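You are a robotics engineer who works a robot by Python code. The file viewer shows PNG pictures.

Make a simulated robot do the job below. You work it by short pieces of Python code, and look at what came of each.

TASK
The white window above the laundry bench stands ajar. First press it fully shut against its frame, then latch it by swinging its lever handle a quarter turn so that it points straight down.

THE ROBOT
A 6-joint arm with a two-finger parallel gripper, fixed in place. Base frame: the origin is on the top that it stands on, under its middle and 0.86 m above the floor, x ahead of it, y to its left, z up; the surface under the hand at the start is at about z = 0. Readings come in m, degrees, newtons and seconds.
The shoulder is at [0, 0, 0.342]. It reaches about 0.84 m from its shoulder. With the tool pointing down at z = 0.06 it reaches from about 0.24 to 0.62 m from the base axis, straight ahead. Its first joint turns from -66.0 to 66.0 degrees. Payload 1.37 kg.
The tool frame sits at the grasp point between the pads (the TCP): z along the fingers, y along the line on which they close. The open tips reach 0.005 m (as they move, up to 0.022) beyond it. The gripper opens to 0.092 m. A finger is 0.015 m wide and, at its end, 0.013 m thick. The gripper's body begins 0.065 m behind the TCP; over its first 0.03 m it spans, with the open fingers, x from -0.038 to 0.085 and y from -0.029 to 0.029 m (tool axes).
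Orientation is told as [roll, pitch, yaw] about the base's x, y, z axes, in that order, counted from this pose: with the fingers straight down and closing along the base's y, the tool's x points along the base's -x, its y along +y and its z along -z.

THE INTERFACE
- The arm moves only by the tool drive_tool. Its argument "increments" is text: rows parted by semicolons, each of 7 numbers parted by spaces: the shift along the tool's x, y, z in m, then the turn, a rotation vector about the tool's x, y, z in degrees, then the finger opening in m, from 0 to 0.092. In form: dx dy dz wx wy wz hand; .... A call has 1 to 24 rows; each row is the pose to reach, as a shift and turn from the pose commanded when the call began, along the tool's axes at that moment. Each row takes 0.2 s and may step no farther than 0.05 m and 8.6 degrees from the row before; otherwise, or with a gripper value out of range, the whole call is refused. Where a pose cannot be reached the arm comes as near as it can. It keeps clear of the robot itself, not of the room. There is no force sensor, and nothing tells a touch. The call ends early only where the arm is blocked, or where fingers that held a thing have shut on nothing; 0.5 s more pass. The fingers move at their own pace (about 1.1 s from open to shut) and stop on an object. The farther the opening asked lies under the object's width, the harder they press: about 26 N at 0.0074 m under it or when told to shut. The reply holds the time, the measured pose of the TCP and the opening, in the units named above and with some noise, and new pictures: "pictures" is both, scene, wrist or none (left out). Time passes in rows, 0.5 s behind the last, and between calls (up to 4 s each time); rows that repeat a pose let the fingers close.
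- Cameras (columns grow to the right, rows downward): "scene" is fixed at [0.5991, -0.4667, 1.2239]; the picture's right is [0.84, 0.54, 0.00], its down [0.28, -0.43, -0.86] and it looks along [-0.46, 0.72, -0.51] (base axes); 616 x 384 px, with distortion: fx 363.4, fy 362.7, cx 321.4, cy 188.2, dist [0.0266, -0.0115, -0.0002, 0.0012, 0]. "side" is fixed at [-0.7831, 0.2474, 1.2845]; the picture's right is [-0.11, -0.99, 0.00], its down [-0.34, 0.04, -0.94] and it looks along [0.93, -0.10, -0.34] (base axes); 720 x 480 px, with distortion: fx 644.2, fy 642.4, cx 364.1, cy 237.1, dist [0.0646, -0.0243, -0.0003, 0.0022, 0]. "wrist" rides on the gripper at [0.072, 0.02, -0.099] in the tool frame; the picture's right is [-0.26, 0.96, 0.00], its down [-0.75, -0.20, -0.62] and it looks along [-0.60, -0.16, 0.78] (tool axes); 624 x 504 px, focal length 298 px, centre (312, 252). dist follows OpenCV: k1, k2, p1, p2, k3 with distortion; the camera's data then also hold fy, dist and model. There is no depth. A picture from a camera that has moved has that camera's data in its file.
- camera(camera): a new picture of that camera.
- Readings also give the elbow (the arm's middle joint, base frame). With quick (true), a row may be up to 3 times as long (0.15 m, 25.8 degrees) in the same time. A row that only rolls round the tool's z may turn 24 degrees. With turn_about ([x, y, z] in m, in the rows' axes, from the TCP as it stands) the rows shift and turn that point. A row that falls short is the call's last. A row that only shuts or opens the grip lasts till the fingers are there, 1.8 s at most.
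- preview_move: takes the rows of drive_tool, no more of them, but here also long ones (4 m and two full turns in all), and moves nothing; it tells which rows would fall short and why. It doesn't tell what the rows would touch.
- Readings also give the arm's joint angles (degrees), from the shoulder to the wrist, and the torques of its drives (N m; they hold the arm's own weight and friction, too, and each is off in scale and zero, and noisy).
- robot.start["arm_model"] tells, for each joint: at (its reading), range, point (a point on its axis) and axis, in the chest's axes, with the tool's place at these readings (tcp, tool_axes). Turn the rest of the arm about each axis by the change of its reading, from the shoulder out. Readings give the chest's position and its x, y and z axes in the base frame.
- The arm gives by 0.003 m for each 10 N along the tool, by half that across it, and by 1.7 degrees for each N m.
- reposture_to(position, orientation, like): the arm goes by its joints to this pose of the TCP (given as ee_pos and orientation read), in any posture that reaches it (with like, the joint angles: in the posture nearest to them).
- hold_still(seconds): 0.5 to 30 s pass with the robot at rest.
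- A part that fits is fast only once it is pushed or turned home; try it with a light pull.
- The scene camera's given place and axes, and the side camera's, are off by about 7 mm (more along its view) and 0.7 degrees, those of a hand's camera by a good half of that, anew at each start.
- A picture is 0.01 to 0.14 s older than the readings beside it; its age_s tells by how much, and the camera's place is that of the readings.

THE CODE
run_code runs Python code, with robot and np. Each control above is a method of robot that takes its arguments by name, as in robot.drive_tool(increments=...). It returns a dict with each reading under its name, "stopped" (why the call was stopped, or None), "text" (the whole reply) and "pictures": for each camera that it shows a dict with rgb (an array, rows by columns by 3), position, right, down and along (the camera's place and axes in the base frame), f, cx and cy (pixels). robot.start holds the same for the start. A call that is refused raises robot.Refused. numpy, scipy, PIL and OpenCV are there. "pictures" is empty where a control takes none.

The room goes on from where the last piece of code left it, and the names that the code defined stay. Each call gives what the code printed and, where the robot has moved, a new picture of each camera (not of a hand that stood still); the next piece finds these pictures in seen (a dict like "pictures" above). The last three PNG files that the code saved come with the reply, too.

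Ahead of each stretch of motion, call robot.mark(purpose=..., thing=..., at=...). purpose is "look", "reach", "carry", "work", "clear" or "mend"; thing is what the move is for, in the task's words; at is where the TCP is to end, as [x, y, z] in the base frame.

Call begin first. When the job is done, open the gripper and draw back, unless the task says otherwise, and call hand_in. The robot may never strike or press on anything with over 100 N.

Request:
begin()

```text
The code runs in /workdir/runs/start0.
clock: 0.0
ee_pos: [0.3477, -0.0442, 0.5509]
orientation: [0.0, -0.1, 0.1]
opening: 0.0922
joint angles: [7.2, 6.6, 0.0, 79.3, 0.0, 94.0, -7.3]
joint torques: [-0.49, -6.59, -1.14, -4.6, 0.11, 0.06, -0.03]
elbow: [0.0687, -0.0073, 0.6945]
chest position: [-0.0002, 0.0011, 0.3417]
chest axes: [[1.0, 0.0, 0.0], [0.0, 1.0, 0.0], [0.0, 0.0, 1.0]]
at 0 s; pictures: scene, wrist, side
```

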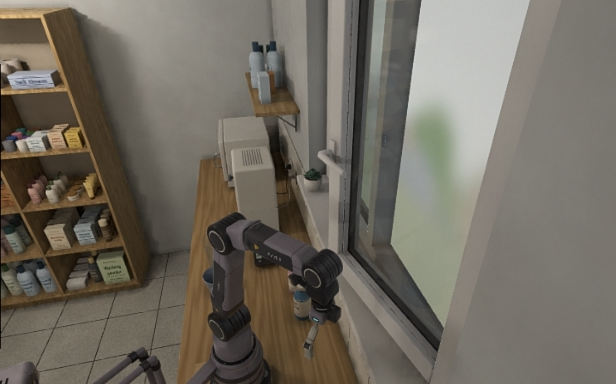

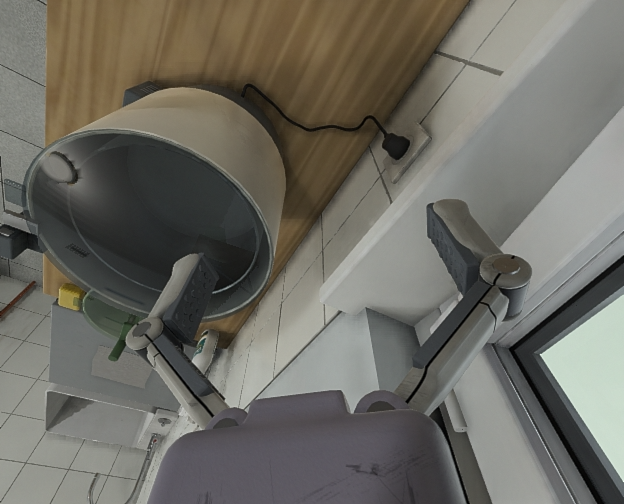

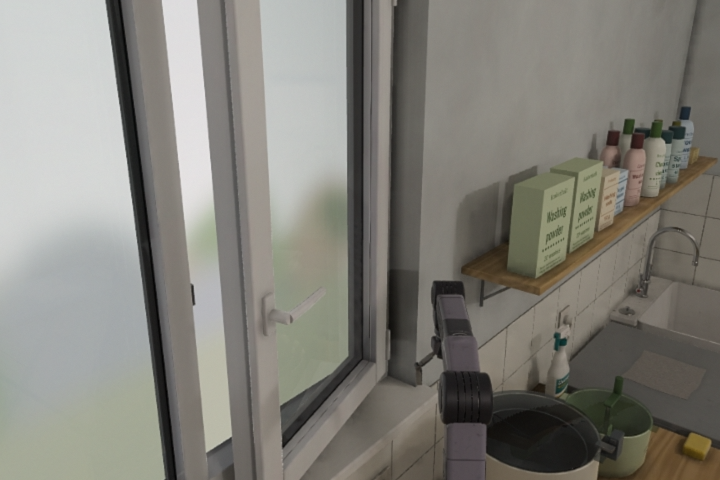

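```python
import numpy as np, cv2
from PIL import Image
s=robot.start
for k,v in s.items():
    if k!='pictures': print(k, v)
for k,p in s['pictures'].items():
    print(k,{a:(b if a!='rgb' else b.shape) for a,b in p.items()})
    Image.fromarray(p['rgb']).resize((p['rgb'].shape[1]*2,p['rgb'].shape[0]*2),Image.LANCZOS).save(f'{k}0.png')
```

```text
stopped None
text clock: 0.0
ee_pos: [0.3477, -0.0442, 0.5509]
orientation: [0.0, -0.1, 0.1]
opening: 0.0922
joint angles: [7.2, 6.6, 0.0, 79.3, 0.0, 94.0, -7.3]
joint torques: [-0.49, -6.59, -1.14, -4.6, 0.11, 0.06, -0.03]
elbow: [0.0687, -0.0073, 0.6945]
chest position: [-0.0002, 0.0011, 0.3417]
chest axes: [[1.0, 0.0, 0.0], [0.0, 1.0, 0.0], [0.0, 0.0, 1.0]]
clock 0.0
ee_pos [0.3477, -0.0442, 0.5509]
orientation [0.0, -0.1, 0.1]
opening 0.0922
joint angles [7.2, 6.6, 0.0, 79.3, 0.0, 94.0, -7.3]
joint torques [-0.49, -6.59, -1.14, -4.6, 0.11, 0.06, -0.03]
elbow [0.0687, -0.0073, 0.6945]
chest position [-0.0002, 0.0011, 0.3417]
chest axes [[1.0, 0.0, 0.0], [0.0, 1.0, 0.0], [0.0, 0.0, 1.0]]
arm_model {'at': [7.2, 6.65, 0.0, 79.26, -0.02, 94.04, -7.25], 'range': [[-64.0, 64.0], [-84.0, 118.0], [0.0, 0.0], [2.0, 147.0], [-164.0, 164.0], [-115.0, 115.0], [-172.0, 172.0]], 'point': [[0.0, 0.0, -0.122], [0.0, 0.0, 0.0], [0.0124, -0.0016, 0.1068], [0.0712, -0.009, 0.3525], [0.1582, -0.02, 0.3893], [0.3477, -0.0439, 0.403], [0.3478, -0.0439, 0.335]], 'axis': [[0.0, 0.0, -1.0], [0.1253, 0.9921, 0.0], [0.0, 0.0, 0.0], [0.1253, 0.9921, 0.0], [0.9896, -0.1249, 0.0714], [0.1253, 0.9921, -0.0004], [0.0009, -0.0005, -1.0]], 'slides': [False, False, False, False, False, False, False], 'tcp': [0.3479, -0.044, 0.209], 'tool_axes': [[-1.0, -0.0009, -0.0009], [-0.0009, 1.0, -0.0005], [0.0009, -0.0005, -1.0]]}
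scene {'position': array([ 0.5991, -0.4667,  1.2239]), 'right': array([0.8423, 0.5389, 0.    ]), 'down': array([ 0.2762, -0.4318, -0.8586]), 'along': array([-0.4628,  0.7233, -0.5126]), 'f': 363.4, 'cx': 321.4, 'cy': 188.2, 'fy': 362.7, 'dist': array([ 0.0266, -0.0115, -0.0002,  0.0012,  0.    ]), 'model': 'radial', 'age_s': 0.078, 'rgb': (384, 616, 3)}
wrist {'position': array([ 0.2751, -0.0247,  0.6494]), 'right': array([ 2.608e-01,  9.654e-01, -1.000e-04]), 'down': array([ 0.7532, -0.2035,  0.6255]), 'along': array([ 0.6039, -0.1632, -0.7802]), 'f': 297.5, 'cx': 312.0, 'cy': 252.0, 'age_s': 0.018, 'rgb': (504, 624, 3)}
side {'position': array([-0.7831,  0.2474,  1.2845]), 'right': array([-0.1063, -0.9943,  0.    ]), 'down': array([-0.3401,  0.0364, -0.9397]), 'along': array([ 0.9343, -0.0999, -0.3421]), 'f': 644.2, 'cx': 364.1, 'cy': 237.1, 'fy': 642.4, 'dist': array([ 0.0646, -0.0243, -0.0003,  0.0022,  0.    ]), 'model': 'radial', 'age_s': 0.078, 'rgb': (480, 720, 3)}
at 0 s; pictures: scene0.png, wrist0.png, side0.png
```

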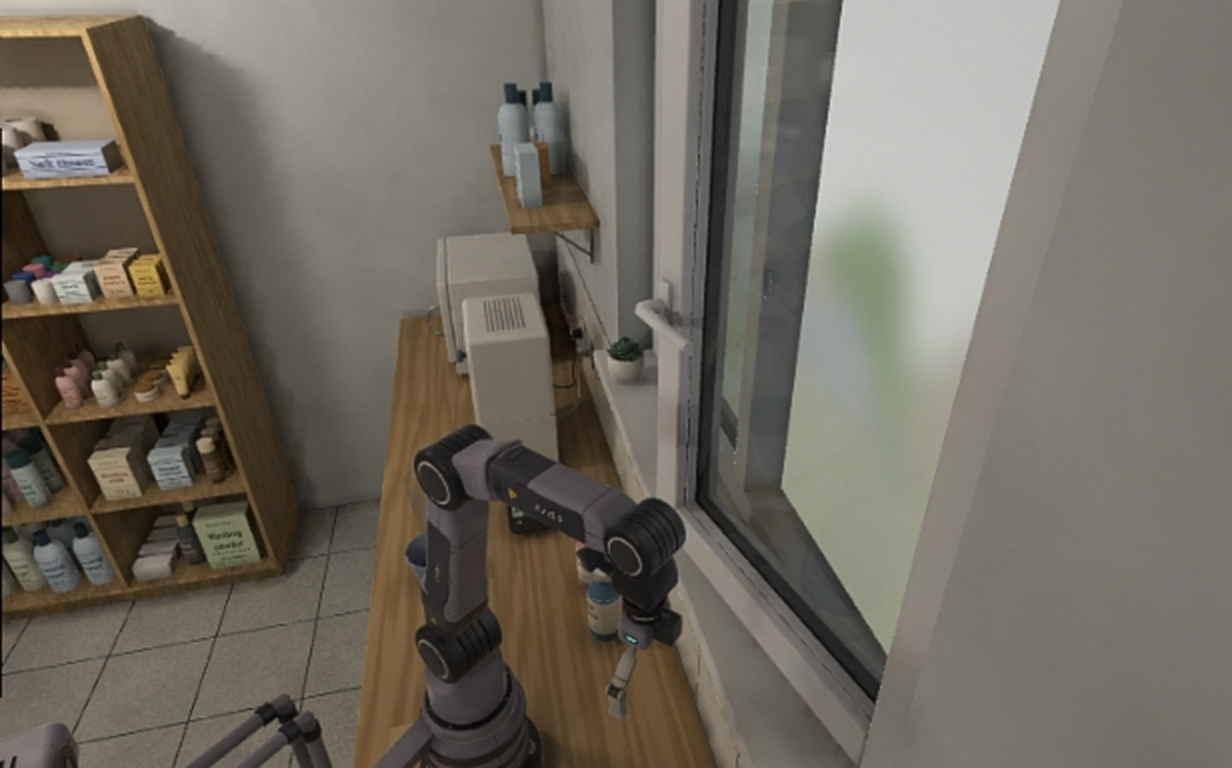

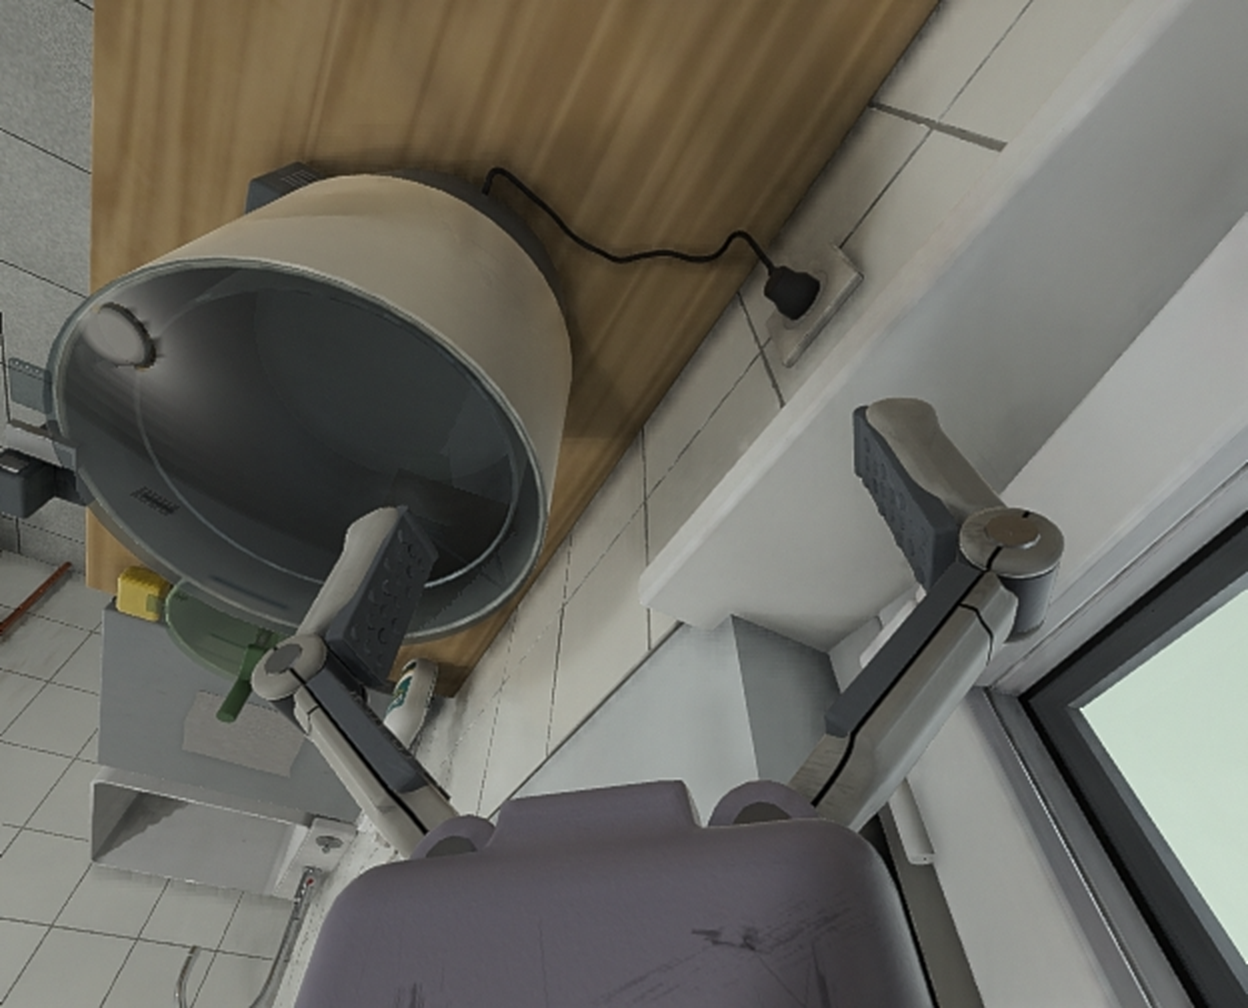

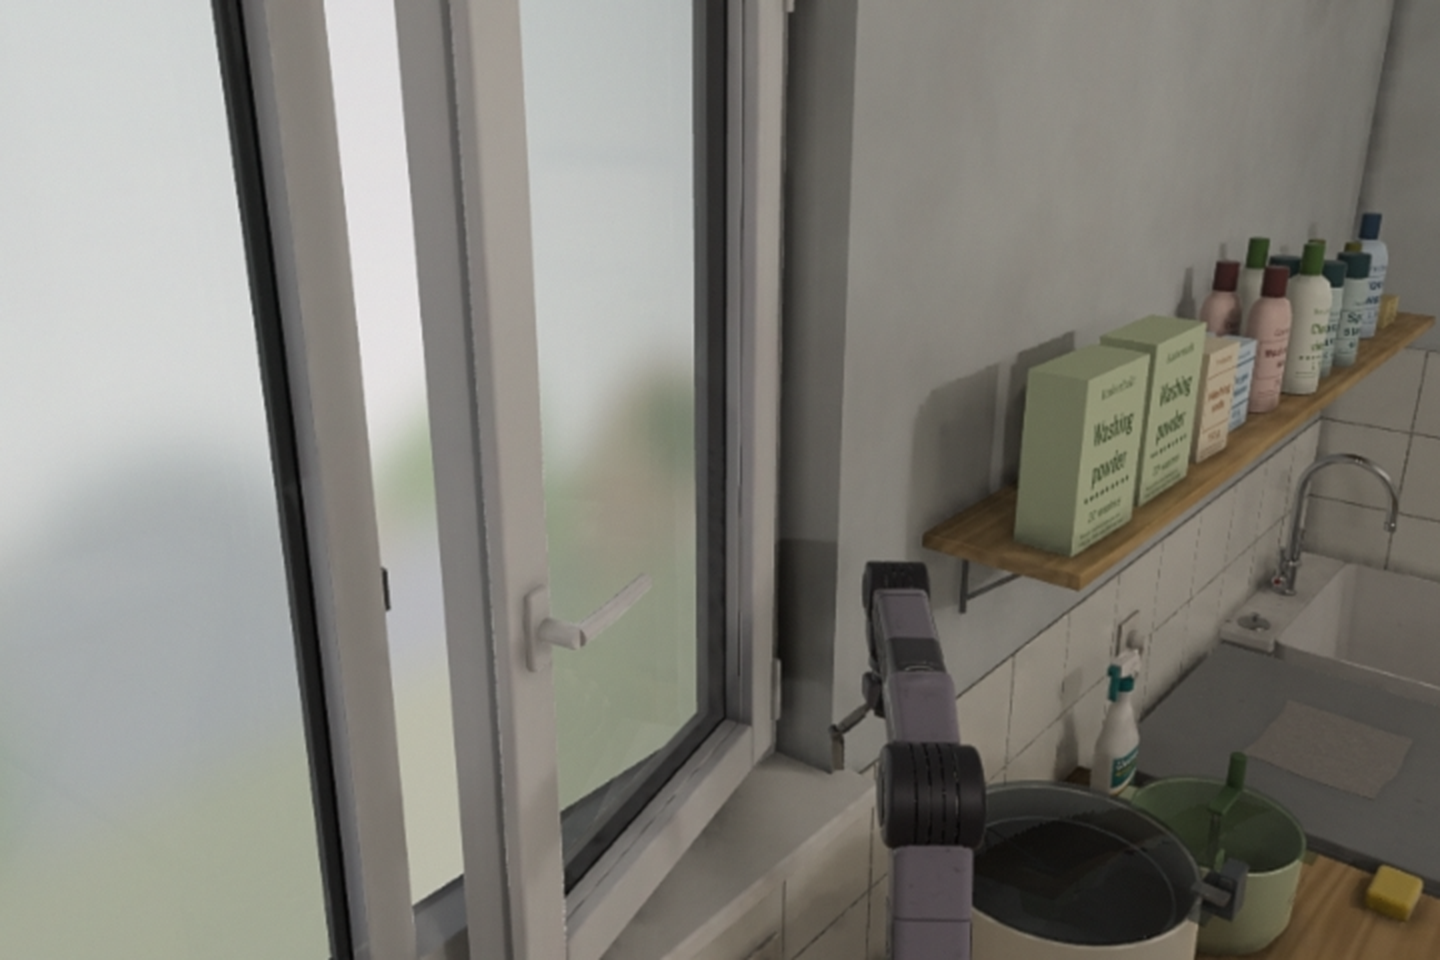

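```python
P0=s['pictures']
def crop(p,x0,y0,x1,y1,k,name,grid=10,gain=1.0):
    im=p['rgb'][y0:y1,x0:x1]
    im=cv2.resize(im,None,fx=k,fy=k,interpolation=cv2.INTER_CUBIC)
    im=np.clip(im.astype(float)*gain,0,255).astype(np.uint8).copy()
    for x in range((x0//grid+1)*grid,x1,grid):
        X=int((x-x0+0.5)*k); cv2.line(im,(X,0),(X,8),(255,0,0),1); cv2.putText(im,str(x),(X-12,20),0,0.35,(255,0,0),1)
        for y in range((y0//grid+1)*grid,y1,grid):
            cv2.circle(im,(X,int((y-y0+0.5)*k)),1,(255,0,0),-1)
    for y in range((y0//grid+1)*grid,y1,grid):
        Y=int((y-y0+0.5)*k); cv2.line(im,(0,Y),(8,Y),(255,0,0),1); cv2.putText(im,str(y),(10,Y+4),0,0.35,(255,0,0),1)
    Image.fromarray(im).save(name)
# average several frames for less grain
def avg(cam,n=6):
    ps=[robot.camera(camera=cam)['pictures'][cam] for i in range(n)]
    p=dict(ps[-1]); p['rgb']=np.mean([q['rgb'].astype(float) for q in ps],0).astype(np.uint8); return p
A0={c:avg(c) for c in ['scene','side','wrist']}
crop(A0['scene'],300,120,400,200,11,'a.png',gain=1.3)
crop(A0['side'],170,260,340,360,7,'b.png',gain=1.3)
crop(A0['side'],260,290,460,480,6,'c.png',gain=1.3)
```

```text
at 0 s; pictures: a.png, b.png, c.png
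```

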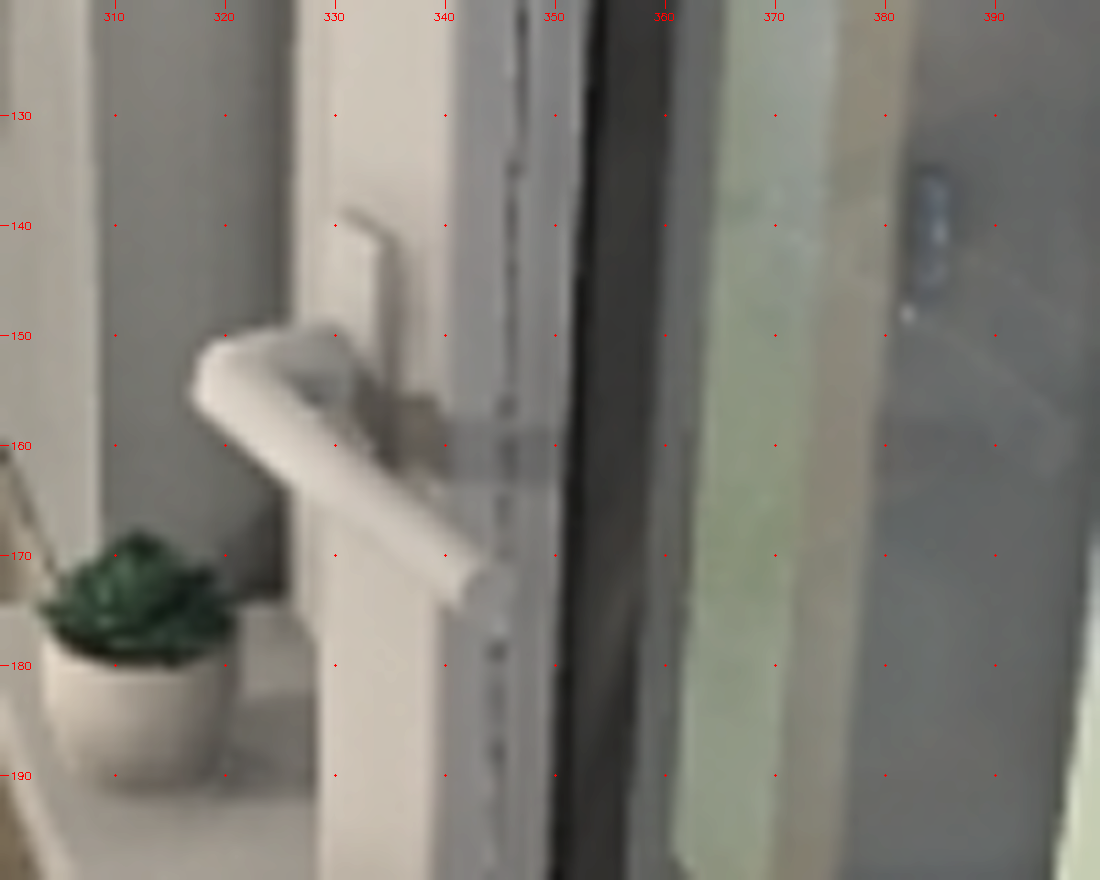

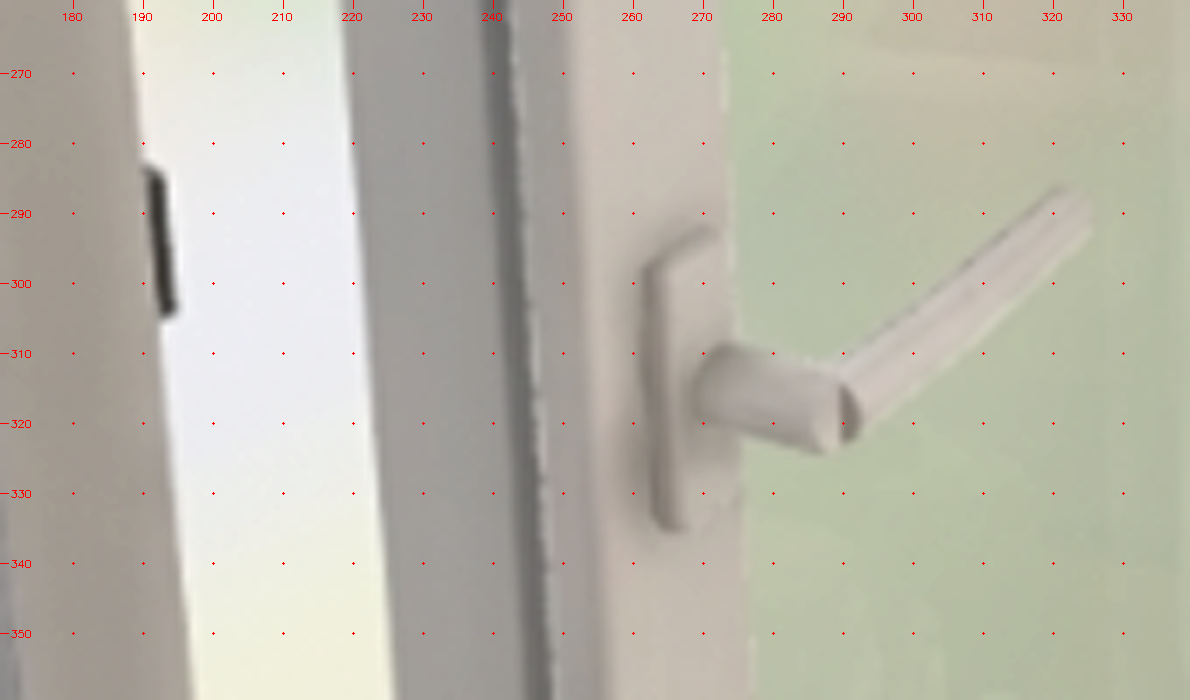

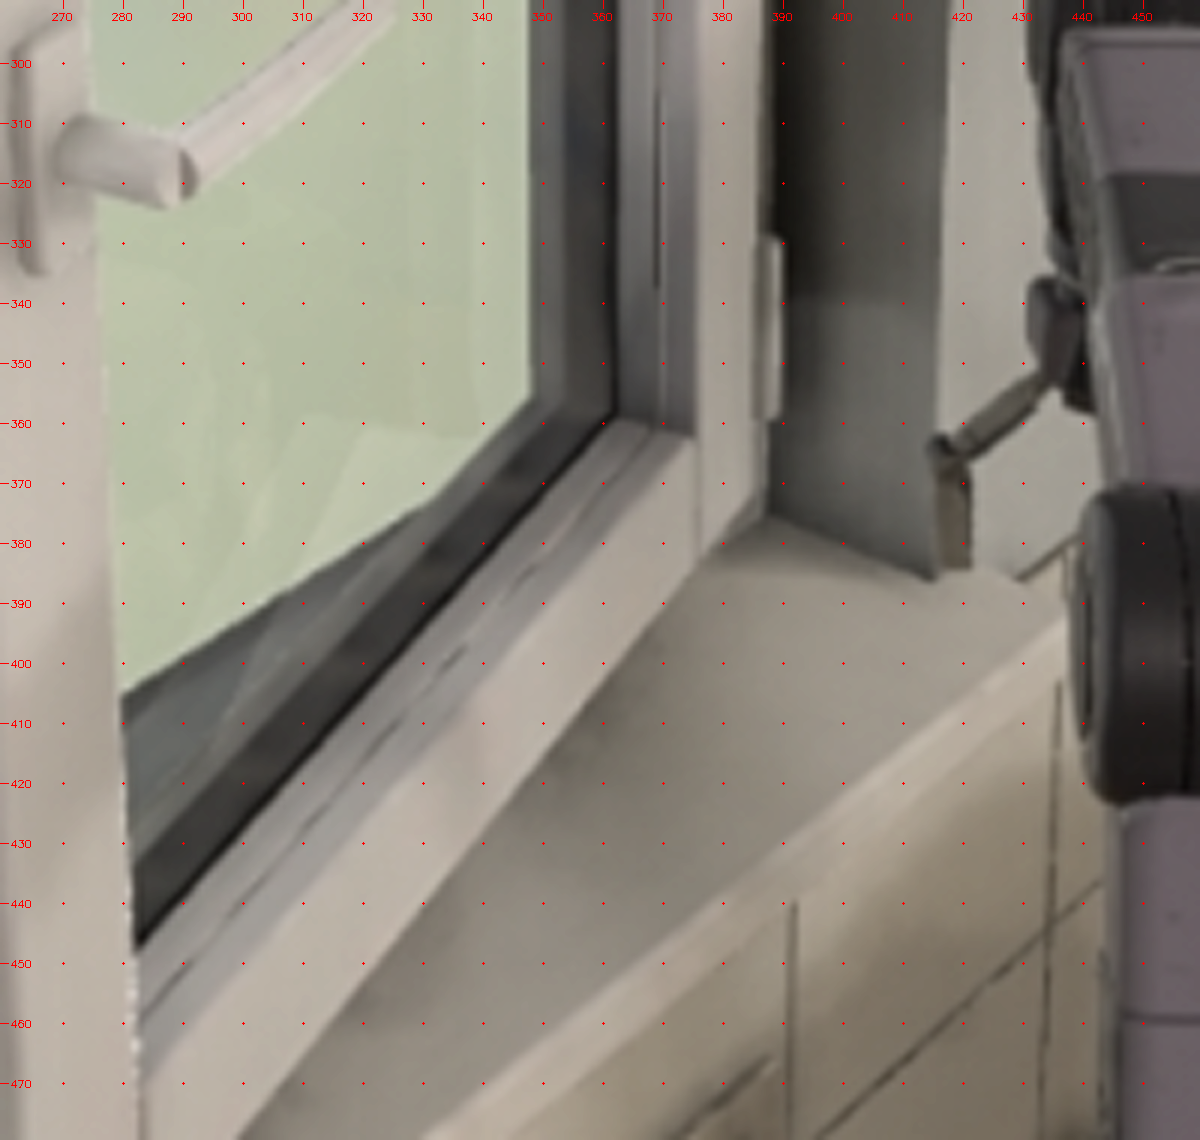

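```python
def ray(p,u,v):
    fy=p.get('fy',p['f'])
    if 'dist' in p:
        K=np.array([[p['f'],0,p['cx']],[0,fy,p['cy']],[0,0,1]])
        x,y=cv2.undistortPoints(np.array([[[u,v]]],float),K,np.array(p['dist'],float))[0,0]
    else: x,y=(u-p['cx'])/p['f'],(v-p['cy'])/fy
    d=x*np.array(p['right'])+y*np.array(p['down'])+np.array(p['along'])
    return np.array(p['position']),d/np.linalg.norm(d)
def proj(p,X):
    X=np.atleast_2d(X)-np.array(p['position'])
    c=np.stack([X@p['right'],X@p['down'],X@p['along']],1)
    K=np.array([[p['f'],0,p['cx']],[0,p.get('fy',p['f']),p['cy']],[0,0,1]])
    return cv2.projectPoints(c,np.zeros(3),np.zeros(3),K,np.array(p.get('dist',np.zeros(5)),float))[0][:,0]
def tri(*obs):
    A=np.zeros((3,3));b=np.zeros(3);rs=[ray(*o) for o in obs]
    for o,d in rs:
        M=np.eye(3)-np.outer(d,d);A+=M;b+=M@o
    X=np.linalg.solve(A,b)
    return X,[np.linalg.norm(np.cross(X-o,d)) for o,d in rs]
def onz(p,u,v,z):
    o,d=ray(p,u,v);return o+d*(z-o[2])/d[2]
np.set_printoptions(precision=4,suppress=True)
sc,sd,wr=A0['scene'],A0['side'],A0['wrist']
print('tip',tri((sc,344,174),(sd,323,289.5)))
print('elbow',tri((sc,320.5,154),(sd,289,317.5)))
print('base',tri((sc,330.5,153),(sd,271,314)))
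print('plate top',tri((sc,331.5,140),(sd,268.5,294.5)))
print('keeper',tri((sc,384,141),(sd,192.5,294)))
crop(sc,300,200,480,384,6,'a.png',gain=1.5)
crop(wr,300,230,624,504,4,'b.png',gain=1.3,grid=20)
crop(sd,150,380,310,480,7,'c.png',gain=1.3)
```

```text
tip (array([0.2361, 0.2067, 0.8127]), [np.float64(0.0052610885195801226), np.float64(0.005261088519579989)])
elbow (array([0.1318, 0.265 , 0.815 ]), [np.float64(0.005029288030064489), np.float64(0.00502928803006443)])
base (array([0.1473, 0.2924, 0.813 ]), [np.float64(0.007148253862210248), np.float64(0.007148253862210369)])
plate top (array([0.147 , 0.2955, 0.8483]), [np.float64(0.005981934916445771), np.float64(0.005981934916445888)])
keeper (array([0.2374, 0.4289, 0.8158]), [np.float64(0.003671899851695347), np.float64(0.003671899851695522)])
at 0 s; pictures: a.png, b.png, c.png
```

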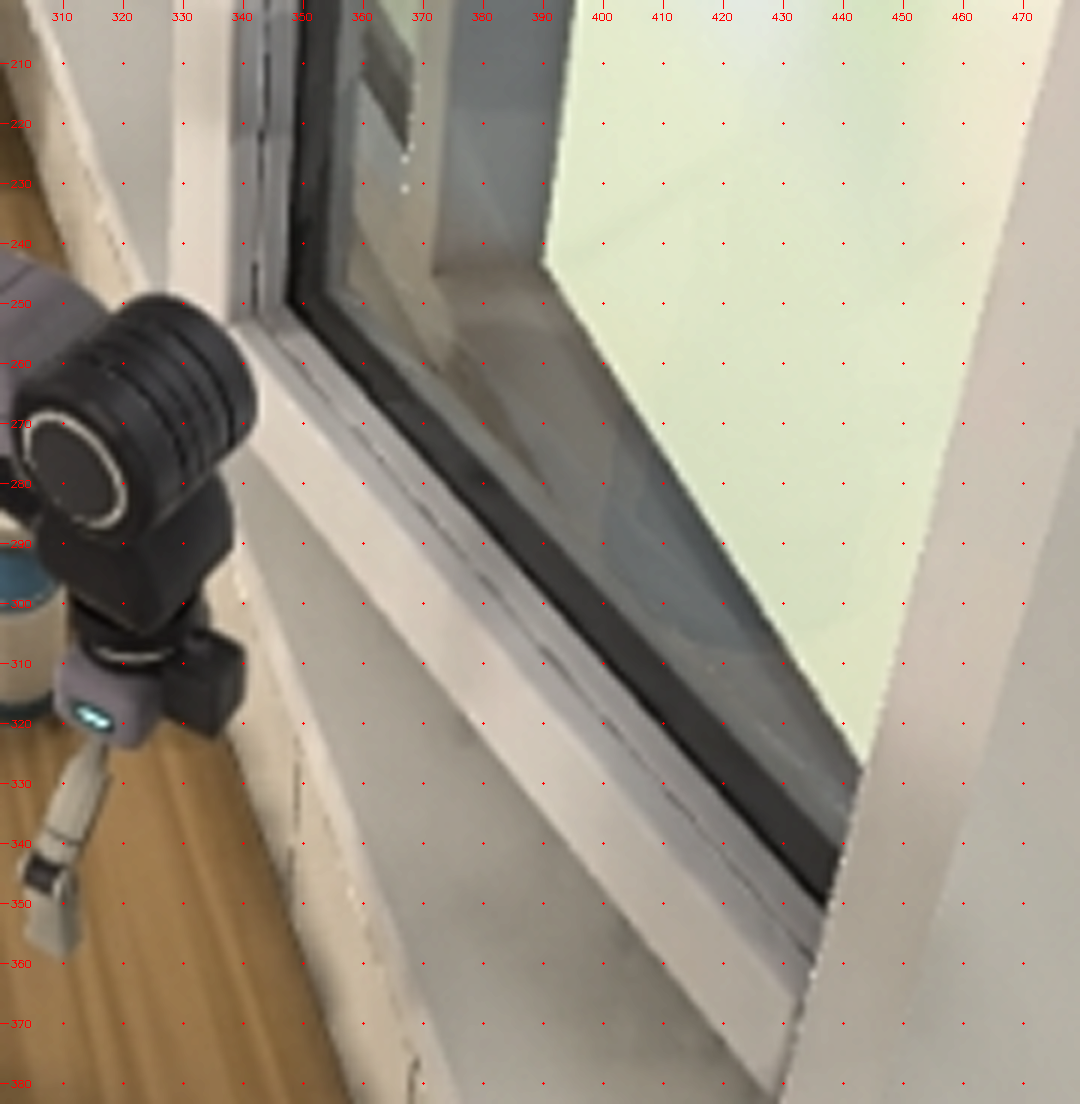

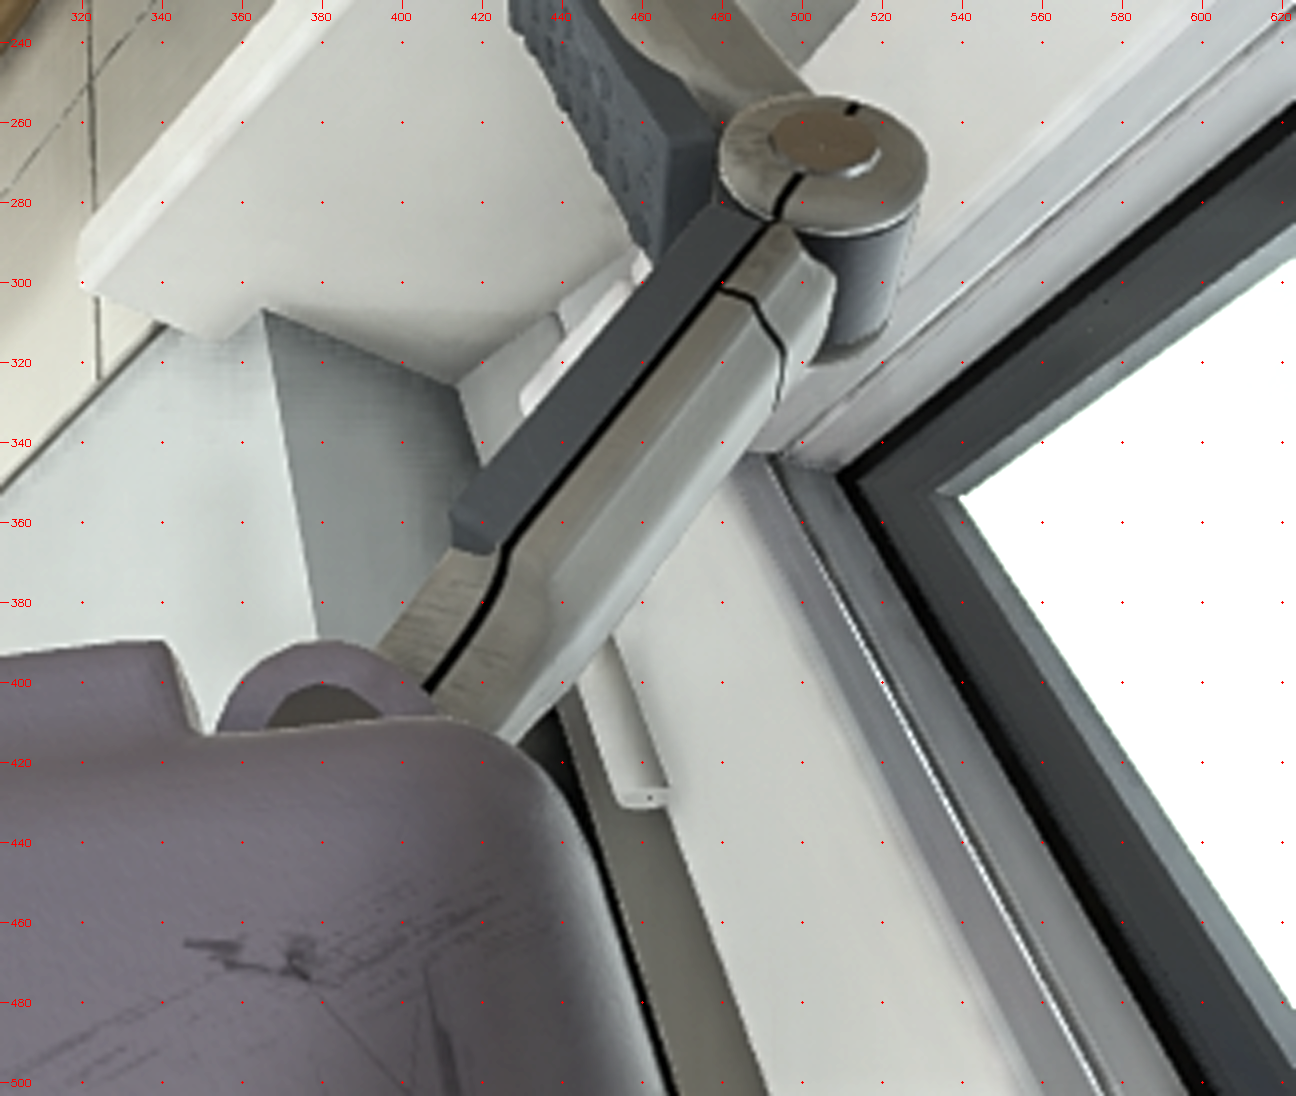

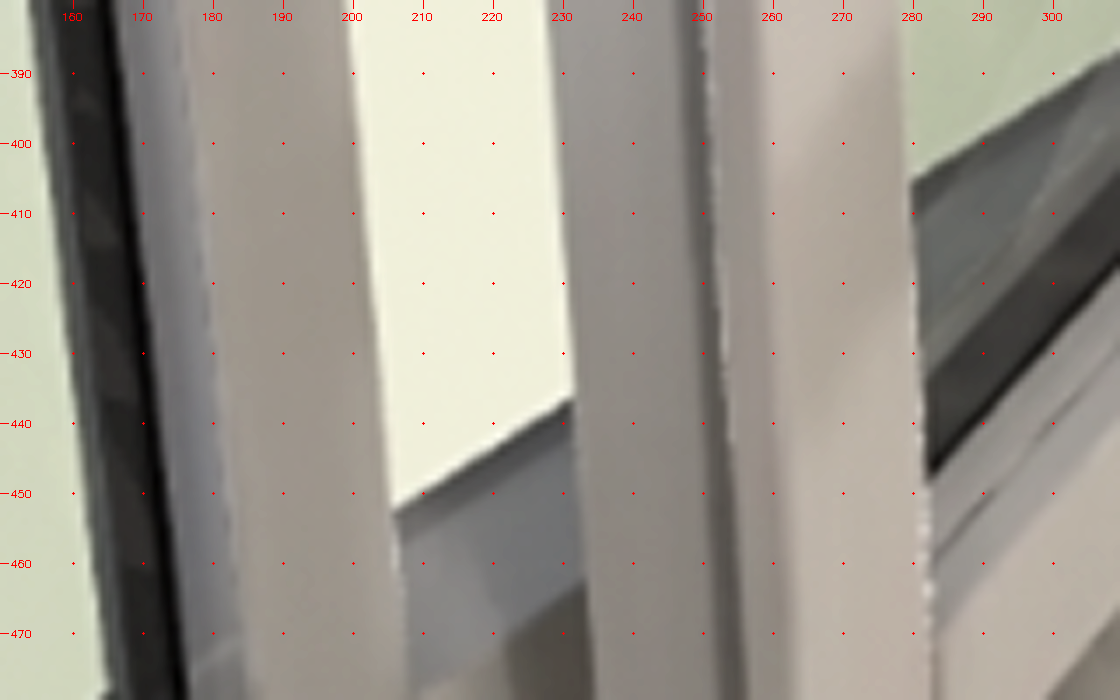

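```python
print('gasket corner',tri((wr,510,349),(sd,362.5,358.5)))
print('sash inner corner',tri((wr,480,342),(sd,375.5,362.5)))
print('hinge top',tri((wr,460,429),(sd,388,329.5)))
print('reveal front',tri((wr,365,307),(sd,415,386.5)))
print('reveal back',tri((wr,414,326),(sd,387.5,375)))
def ang(p,a,b,z):
    A=onz(p,*a,z);B=onz(p,*b,z);d=B-A
    return A,B,np.degrees(np.arctan2(d[1],d[0]))
print('sash side gasket',ang(sd,(282.5,447),(362.5,358.5),0.47))
print('sash scene gasket',ang(sc,(348,250),(437,350),0.47))
print('sash wrist gasket',ang(wr,(623,256),(510,349),0.47))
print('sill side',ang(sd,(330,479),(437,392),0.39))
print('sill scene',ang(sc,(303,200),(375.5,383),0.39))
print('sill wrist',ang(wr,(575,0),(320,288),0.39))
print('frame outer side',ang(sd,(206,452.5),(330,374),0.42))
print('frame outer scene',ang(sc,(390,243),(443,327),0.42))
print('bench wrist',ang(wr,(471,0),(228,346),0.0))
print('bench front wrist',ang(wr,(47,0),(44,292),0.0))
print('bench front scene',ang(sc,(201,160),(178,383),0.0))
```

```text
gasket corner (array([0.5929, 0.1043, 0.467 ]), [np.float64(0.0029516067117935163), np.float64(0.0029516067117936365)])
sash inner corner (array([0.5765, 0.0745, 0.4638]), [np.float64(0.0030660848719733175), np.float64(0.0030660848719734272)])
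hinge top (array([0.6271, 0.0356, 0.5247]), [np.float64(0.0034344363562604), np.float64(0.0034344363562606554)])
reveal front (array([ 0.6373, -0.0375,  0.3453]), [np.float64(0.0007097586611177124), np.float64(0.0007097586611177135)])
reveal back (array([0.6823, 0.0292, 0.3584]), [np.float64(0.0017971304181556597), np.float64(0.001797130418155662)])
sash side gasket (array([0.2708, 0.2943, 0.47  ]), array([0.5821, 0.1055, 0.47  ]), np.float64(-31.24206838290577))
sash scene gasket (array([0.1937, 0.322 , 0.47  ]), array([0.5359, 0.1261, 0.47  ]), np.float64(-29.792409722875494))
sash wrist gasket (array([0.4812, 0.1713, 0.47  ]), array([0.5936, 0.1039, 0.47  ]), np.float64(-30.966206536542742))
sill side (array([0.266 , 0.2038, 0.39  ]), array([ 0.5417, -0.0725,  0.39  ]), np.float64(-45.05421344450034))
sill scene (array([-0.1668,  0.5854,  0.39  ]), array([0.4347, 0.0252, 0.39  ]), np.float64(-42.96147952056261))
sill wrist (array([0.314 , 0.1461, 0.39  ]), array([ 0.5336, -0.0843,  0.39  ]), np.float64(-46.37426303817191))
frame outer side (array([0.336 , 0.4514, 0.42  ]), array([0.6012, 0.1843, 0.42  ]), np.float64(-45.204098969060084))
frame outer scene (array([0.2704, 0.4844, 0.42  ]), array([0.5243, 0.2405, 0.42  ]), np.float64(-43.85815900639663))
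bench wrist (array([0.3273, 0.2356, 0.    ]), array([ 1.1315, -0.5822,  0.    ]), np.float64(-45.478513814647684))
bench front wrist (array([ 0.143 , -0.4465,  0.    ]), array([ 0.7138, -1.0139,  0.    ]), np.float64(-44.83174076556631))
bench front scene (array([-1.4941,  1.1209,  0.    ]), array([-0.2156, -0.1108,  0.    ]), np.float64(-43.93280984119294))
at 0 s; pictures: none, as the robot has not moved
```

```python
from scipy.spatial.transform import Rotation as Rot, Slerp
from scipy.optimize import least_squares
am=s['arm_model']; CH=np.array([0,0,0.342])
q0=np.array(am['at']); PT=np.array(am['point']); AX=np.array(am['axis']); RG=np.array(am['range'])
R00=np.diag([-1.,1,-1])
def Rof(o): return Rot.from_euler('xyz',o,degrees=True).as_matrix()@R00
def oof(R): return Rot.from_matrix(R@R00.T).as_euler('xyz',degrees=True)
def fk(q,allp=False):
    R=np.eye(3);t=np.zeros(3);pts=[]
    for i in range(7):
        pts.append(R@PT[i]+t+CH)
        if i==2: continue
        Ri=Rot.from_rotvec(AX[i]/np.linalg.norm(AX[i])*np.radians(q[i]-q0[i])).as_matrix()
        t=R@(PT[i]-Ri@PT[i])+t;R=R@Ri
    p=R@np.array(am['tcp'])+t+CH; Rt=R@Rot.from_matrix(np.array(am['tool_axes']).T).as_matrix()
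    return (p,Rt,pts) if allp else (p,Rt)
IDX=[0,1,3,4,5,6]
def ik(p,R,qi):
    def f(x):
        q=np.zeros(7);q[IDX]=x;pp,RR=fk(q)
        return np.r_[(pp-p)*5,Rot.from_matrix(RR@R.T).as_rotvec()]
    r=least_squares(f,np.array(qi,float)[IDX]);q=np.zeros(7);q[IDX]=r.x
    return q,np.linalg.norm(r.fun)
def Rz(a): return Rot.from_euler('z',a,degrees=True).as_matrix()
def Rax(v,a): return Rot.from_rotvec(np.array(v)/np.linalg.norm(v)*np.radians(a)).as_matrix()
Z=np.array([0,0,1.])
geo=dict(H=np.array([0.627,0.036,0]),E=np.array([0.131,0.264,0.814]),head=59.4,ajar=14.3)
def pose(shut,turn,r,a,b,back=0,g=geo,push=0):
    # shut: degrees the sash has been swung, turn: lever degrees, r: grip radius, a: lean about lever, b: lean about closing axis
    h=np.radians(g['head']-shut); n=np.array([np.cos(h),np.sin(h),0]); t=np.cross(n,Z)
    E=g['H']+Rz(-shut)@(g['E']-g['H'])
    l=Rax(n,turn)@t
    R=np.stack([l,np.cross(n,l),n],1)@Rot.from_euler('x',-a,degrees=True).as_matrix()@Rot.from_euler('y',b,degrees=True).as_matrix()
    return E+r*l-back*R[:,2]+push*n,R
for (r,a,b0,b1,b2) in [(0.075,20,5,5,5),(0.075,20,5,0,12),(0.085,20,7,7,7),(0.075,24,3,3,3)]:
    print(r,a,b0,b1,b2)
    q=np.array([-45,-20,0,60,0,50,90.])
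    seq=[(0,0,b0,0.05),(0,0,b0,0),(7,0,(b0+b1)/2,0)]+[(14.3,T,b1+(b2-b1)*T/90,0) for T in range(0,91,15)]
    for sh,T,b,bk in seq:
        p,R=pose(sh,T,r,a,b,bk);q,e=ik(p,R,q);print(sh,T,p,R[:,2],q.round(1),round(e,4))
```

```text
0.075 20 5 5 5
0 0 [0.168  0.1878 0.831 ] [ 0.5515  0.7614 -0.3407] [-33.3 -23.2   0.   70.4  21.5  65.6 251.5] 0.0
0 0 [0.1956 0.2258 0.814 ] [ 0.5515  0.7614 -0.3407] [-41.4 -19.6   0.   73.6  14.2  57.2 256. ] 0.0
7 0 [0.2219 0.277  0.814 ] [ 0.6402  0.6885 -0.3407] [-55.7 -11.9   0.   68.4 -10.   54.1 277.1] 0.0
14.3 0 [0.2558 0.3265 0.814 ] [ 0.7225  0.6016 -0.3407] [-61.1  -1.7   0.   58.7 -24.2  56.7 289.6] 0.0
14.3 15 [0.254  0.3283 0.7946] [ 0.6579  0.6659 -0.3517] [-57.6  -4.4   0.   65.9 -14.9  50.5 298.2] 0.0
14.3 30 [0.2487 0.3336 0.7765] [ 0.5936  0.7301 -0.3386] [-55.2  -6.8   0.   73.2  -5.8  43.6 305.8] 0.0
14.3 45 [0.2402 0.342  0.761 ] [ 0.5338  0.7896 -0.3026] [-54.1  -8.7   0.   80.1   3.   36.3 312.8] 0.0
14.3 60 [0.2292 0.353  0.749 ] [ 0.4826  0.8406 -0.2458] [-54.5 -10.1   0.   86.4  11.6  28.5 319.4] 0.0
14.3 75 [0.2164 0.3657 0.7416] [ 0.4436  0.8795 -0.1724] [-56.3 -11.    0.   91.8  20.1  20.4 325.6] 0.0
14.3 90 [0.2027 0.3794 0.739 ] [ 0.4194  0.9036 -0.0872] [-59.3 -11.3   0.   96.   29.5  11.8 330.5] 0.0
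0.075 20 5 0 12
0 0 [0.168  0.1878 0.831 ] [ 0.5515  0.7614 -0.3407] [-33.3 -23.2   0.   70.4  21.5  65.6 251.5] 0.0
0 0 [0.1956 0.2258 0.814 ] [ 0.5515  0.7614 -0.3407] [-41.4 -19.6   0.   73.6  14.2  57.2 256. ] 0.0
7 0 [0.2219 0.277  0.814 ] [ 0.6074  0.7172 -0.3417] [-52.9 -12.    0.   68.4  -3.7  53.7 272.4] 0.0
14.3 0 [0.2558 0.3265 0.814 ] [ 0.6633  0.6656 -0.342 ] [-57.2  -2.4   0.   59.5 -14.1  54.2 282.5] 0.0
14.3 15 [0.254  0.3283 0.7946] [ 0.6241  0.7039 -0.3392] [-55.3  -5.1   0.   67.2  -8.6  48.2 293.3] 0.0
14.3 30 [0.2487 0.3336 0.7765] [ 0.5836  0.7418 -0.3304] [-54.5  -7.    0.   73.8  -3.7  42.6 304. ] 0.0
14.3 45 [0.2402 0.342  0.761 ] [ 0.5417  0.7796 -0.3144] [-54.7  -8.4   0.   79.3   0.8  37.4 314.8] 0.0
14.3 60 [0.2292 0.353  0.749 ] [ 0.4984  0.8171 -0.2899] [-55.7  -9.3   0.   83.8   5.2  32.5 325.4] 0.0
14.3 75 [0.2164 0.3657 0.7416] [ 0.4546  0.8534 -0.2549] [-57.4  -9.7   0.   87.3   9.6  27.6 335.7] 0.0
14.3 90 [0.2027 0.3794 0.739 ] [ 0.4118  0.8872 -0.2079] [-59.4  -9.8   0.   89.8  14.7  22.7 345.2] 0.0
0.085 20 7 7 7
0 0 [0.1752 0.1837 0.831 ] [ 0.5797  0.7408 -0.3395] [-32.5 -23.1   0.   70.5  20.2  65.  251.8] 0.0
0 0 [0.2042 0.2207 0.814 ] [ 0.5797  0.7408 -0.3395] [-40.  -19.4   0.   73.6  13.4  56.8 255.9] 0.0
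7 0 [0.2298 0.2709 0.814 ] [ 0.6656  0.6646 -0.3395] [-54.6 -11.9   0.   68.4 -11.3  54.1 277.4] 0.0
14.3 0 [0.2629 0.3194 0.814 ] [ 0.7447  0.5746 -0.3395] [-60.3  -1.8   0.   58.8 -25.6  57.  290.1] 0.0
14.3 15 [0.2608 0.3215 0.792 ] [ 0.6795  0.6396 -0.3594] [-56.8  -4.5   0.   66.3 -16.4  51.  298.8] 0.0
14.3 30 [0.2548 0.3275 0.7715] [ 0.6129  0.706  -0.3549] [-54.5  -6.9   0.   73.7  -7.3  44.3 306.7] 0.0
14.3 45 [0.2453 0.337  0.7539] [ 0.5494  0.7693 -0.3262] [-53.5  -8.8   0.   80.8   1.4  37.1 313.9] 0.0
14.3 60 [0.2328 0.3494 0.7404] [ 0.4933  0.8252 -0.2753] [-54.1 -10.2   0.   87.1   9.9  29.5 320.8] 0.0
14.3 75 [0.2183 0.3639 0.7319] [ 0.4484  0.8699 -0.2056] [-56.1 -11.    0.   92.5  18.   21.5 327.4] 0.0
14.3 90 [0.2027 0.3794 0.729 ] [ 0.4179  0.9003 -0.1219] [-59.3 -11.2   0.   96.6  26.5  13.  333.4] 0.0
0.075 24 3 3 3
0 0 [0.1701 0.1879 0.8343] [ 0.5094  0.7586 -0.4062] [-29.7 -19.7   0.   63.8  25.   73.8 249.9] 0.0
0 0 [0.1956 0.2258 0.814 ] [ 0.5094  0.7586 -0.4062] [-39.1 -17.2   0.   68.6  17.2  64.5 254. ] 0.0
7 0 [0.2219 0.277  0.814 ] [ 0.5981  0.6909 -0.4062] [-53.5  -9.7   0.   63.1  -4.6  60.7 272.7] 0.0
14.3 0 [0.2558 0.3265 0.814 ] [ 0.681   0.6093 -0.4062] [-59.3   0.7   0.   52.6 -18.   62.9 284.4] 0.0
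14.3 15 [0.254  0.3283 0.7946] [ 0.6053  0.6847 -0.4059] [-55.   -2.7   0.   61.6  -7.2  55.5 291.9] 0.0
14.3 30 [0.2487 0.3336 0.7765] [ 0.5322  0.7576 -0.3779] [-52.1  -5.6   0.   70.3   3.6  47.6 297.8] 0.0
14.3 45 [0.2402 0.342  0.761 ] [ 0.4667  0.8228 -0.3242] [-50.6  -7.9   0.   78.5  14.7  39.6 302.3] 0.0
14.3 60 [0.2292 0.353  0.749 ] [ 0.4133  0.876  -0.2484] [-50.8  -9.7   0.   85.9  26.6  31.4 305.2] 0.0
14.3 75 [0.2164 0.3657 0.7416] [ 0.3756  0.9136 -0.1557] [-52.7 -10.8   0.   92.2  40.7  23.  305.4] 0.0
14.3 90 [0.2027 0.3794 0.739 ] [ 0.3562  0.9329 -0.0523] [-56.1 -11.2   0.   97.3  62.2  14.7 297.9] 0.0
at 0 s; pictures: none, as the robot has not moved
```

```python
from scipy.ndimage import map_coordinates, gaussian_filter
def edge(p,a,b,w=2.5,n=60):
    g=gaussian_filter(p['rgb'].astype(float).mean(2),0.6)
    a=np.array(a,float);b=np.array(b,float);d=(b-a)/np.linalg.norm(b-a);m=np.array([-d[1],d[0]])
    ts=np.linspace(0.03,0.97,n);base=a+ts[:,None]*(b-a)
    def sc_(o0,o1):
        P=base+(o0+(o1-o0)*ts)[:,None]*m
        f=lambda Q:map_coordinates(g,[Q[:,1],Q[:,0]],order=1,mode='nearest')
        return abs(np.mean(f(P+0.6*m)-f(P-0.6*m)))
    os_=np.arange(-w,w+.01,0.25);best=max((sc_(x,y),x,y) for x in os_ for y in os_)
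    fine=np.arange(-.25,.26,.05);best=max((sc_(best[1]+x,best[2]+y),best[1]+x,best[2]+y) for x in fine for y in fine)
    return a+best[1]*m,b+best[2]*m,best
cams={'sc':sc,'sd':sd,'wr':wr}
L=[('sd','v',(107,0),(165,479)),('sd','v',(162,0),(206,452)),('sd','v',(198,0),(232,436)),('sd','v',(259,0),(279.5,405)),('sd','v',(346,0),(348,355)),('sd','v',(428,0),(416,350)),('sd','v',(697,0),(680,105)),
('sc','v',(360,0),(347.5,250)),('sc','v',(421,0),(390,243)),('sc','v',(530,0),(443,327)),('sc','v',(306,0),(309,165)),
('wr','v',(540,354),(623,482)),('wr','v',(509,349),(597,503)),('wr','v',(365,307),(378,388)),
('sd','s',(282.5,448),(362.5,359)),('sc','s',(348,251),(437,351)),('wr','s',(623,255),(509,348)),('sd','s',(300,479),(376,384)),('sc','s',(342,276),(429,383)),
('sd','w',(206,452.5),(330,374)),('sc','w',(390,243),(443,327)),('wr','w',(471,0),(228,346)),('wr','w',(47,0),(45,140)),('sc','w',(201,160),(178,383)),('sd','w',(330,479),(437,392)),('wr','w',(575,0),(320,288)),('sd','w',(541,295),(716,165))]
LE=[]
for c,k,a,b in L:
    A,B,be=edge(cams[c],a,b);LE.append((c,k,A,B))
    N=np.cross(ray(cams[c],*A)[1],ray(cams[c],*B)[1]);N/=np.linalg.norm(N)
    print(c,k,A.round(1),B.round(1),np.round(be,2), round(np.degrees(np.arcsin(N[2])),2) if k=='v' else round(np.degrees(np.arctan(-N[0]/N[1])),2))
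crop(sc,190,200,350,384,6,'a.png',gain=1.6)
crop(sd,400,270,520,480,5,'b.png',gain=1.6)
p,R,pts=fk(q0,True)
for nm,X in zip(['j1','sh','x','el','j4','wr','j6'],pts): print(nm,X,proj(sc,X),proj(sd,X))
for sg in (1,-1):
    X=p+R@np.array([0,sg*0.0525,0.005]);print(sg,proj(sc,X),proj(sd,X),proj(wr,X))
```

```text
sd v [106.1   0.1] [166.  478.9] [58.72  0.9  -1.05] 0.2
sd v [162.  -0.] [206.1 452. ] [32.14 -0.   -0.15] 0.21
sd v [196.9   0.1] [232.1 436. ] [38.58  1.1  -0.15] 0.18
sd v [259.5  -0. ] [279.1 405. ] [12.52 -0.55  0.45] 0.28
sd v [345.5   0. ] [347.9 355. ] [43.96  0.5   0.1 ] 0.15
sd v [428.1   0. ] [415.7 350. ] [20.6  -0.15  0.3 ] 0.15
sd v [696.5  -0.1] [677.5 104.6] [14.96  0.55  2.5 ] 0.06
sc v [358.7  -0.1] [346.9 250. ] [38.79  1.35  0.65] -0.02
sc v [420.7  -0. ] [390. 243.] [58.13  0.3  -0.  ] 0.0
sc v [529.1  -0.2] [443.3 327.1] [23.44  0.95 -0.3 ] 0.04
sc v [305.5   0. ] [308.7 165. ] [21.61  0.55  0.3 ] 0.01
wr v [539.3 354.4] [623.2 481.9] [70.22  0.8  -0.25] -0.33
wr v [508.5 349.3] [596.8 503.1] [42.04  0.6   0.25] -0.44
wr v [365. 307.] [378.8 387.9] [35.18 -0.05 -0.85] -0.44
sd s [282.5 448. ] [362.4 358.9] [36.74 -0.   -0.15] -31.08
sc s [347.8 251.2] [436.6 351.4] [38.99  0.3   0.6 ] -29.77
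wr s [622.9 254.8] [508.8 347.8] [59.13  0.2   0.3 ] -31.65
sd s [299.5 478.6] [375.5 383.6] [23.55 -0.7  -0.6 ] -31.05
sc s [342.7 275.5] [428.6 383.3] [20.64 -0.85  0.55] -29.8
sd w [205.9 452.4] [329.8 373.6] [28.77 -0.15 -0.45] -45.03
sc w [389.9 243.1] [443. 327.] [47.79  0.15 -0.05] -43.74
wr w [470.9  -0.1] [228.2 346.1] [13.28  0.15 -0.25] -45.42
wr w [47.1  0. ] [ 44.8 140. ] [14.94 -0.15  0.25] -45.21
sc w [200.1 159.9] [177.3 382.9] [3.84 0.9  0.7 ] -43.8
sd w [330. 479.] [437. 392.] [ 9.25  0.05 -0.05] -45.01
wr w [572.9  -1.8] [318.5 286.7] [7.54 2.75 2.  ] -46.51
sd w [542.5 297. ] [715.6 164.4] [ 8.45  2.45 -0.75] -44.96
j1 [0.   0.   0.22] [[239.6518 347.9345]] [[460.5285 662.5992]]
sh [0.    0.    0.342] [[234.9286 321.3616]] [[463.6758 607.6015]]
x [ 0.0124 -0.0016  0.4488] [[233.1612 297.707 ]] [[465.6147 549.9612]]
el [ 0.0712 -0.009   0.6945] [[236.3509 235.8443]] [[467.931 397.473]]
j4 [ 0.1582 -0.02    0.7313] [[260.4799 238.6105]] [[462.0708 348.934 ]]
wr [ 0.3477 -0.0439  0.745 ] [[330.1971 274.7976]] [[450.2562 293.7513]]
j6 [ 0.3478 -0.0439  0.677 ] [[329.8309 300.8127]] [[448.7603 324.5644]]
1 [[341.5475 326.8079]] [[421.0974 382.5366]] [[439.3572 210.4544]]
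-1 [[315.4867 364.0544]] [[471.0688 379.7165]] [[202.2461 262.5231]]
at 0 s; pictures: a.png, b.png
```

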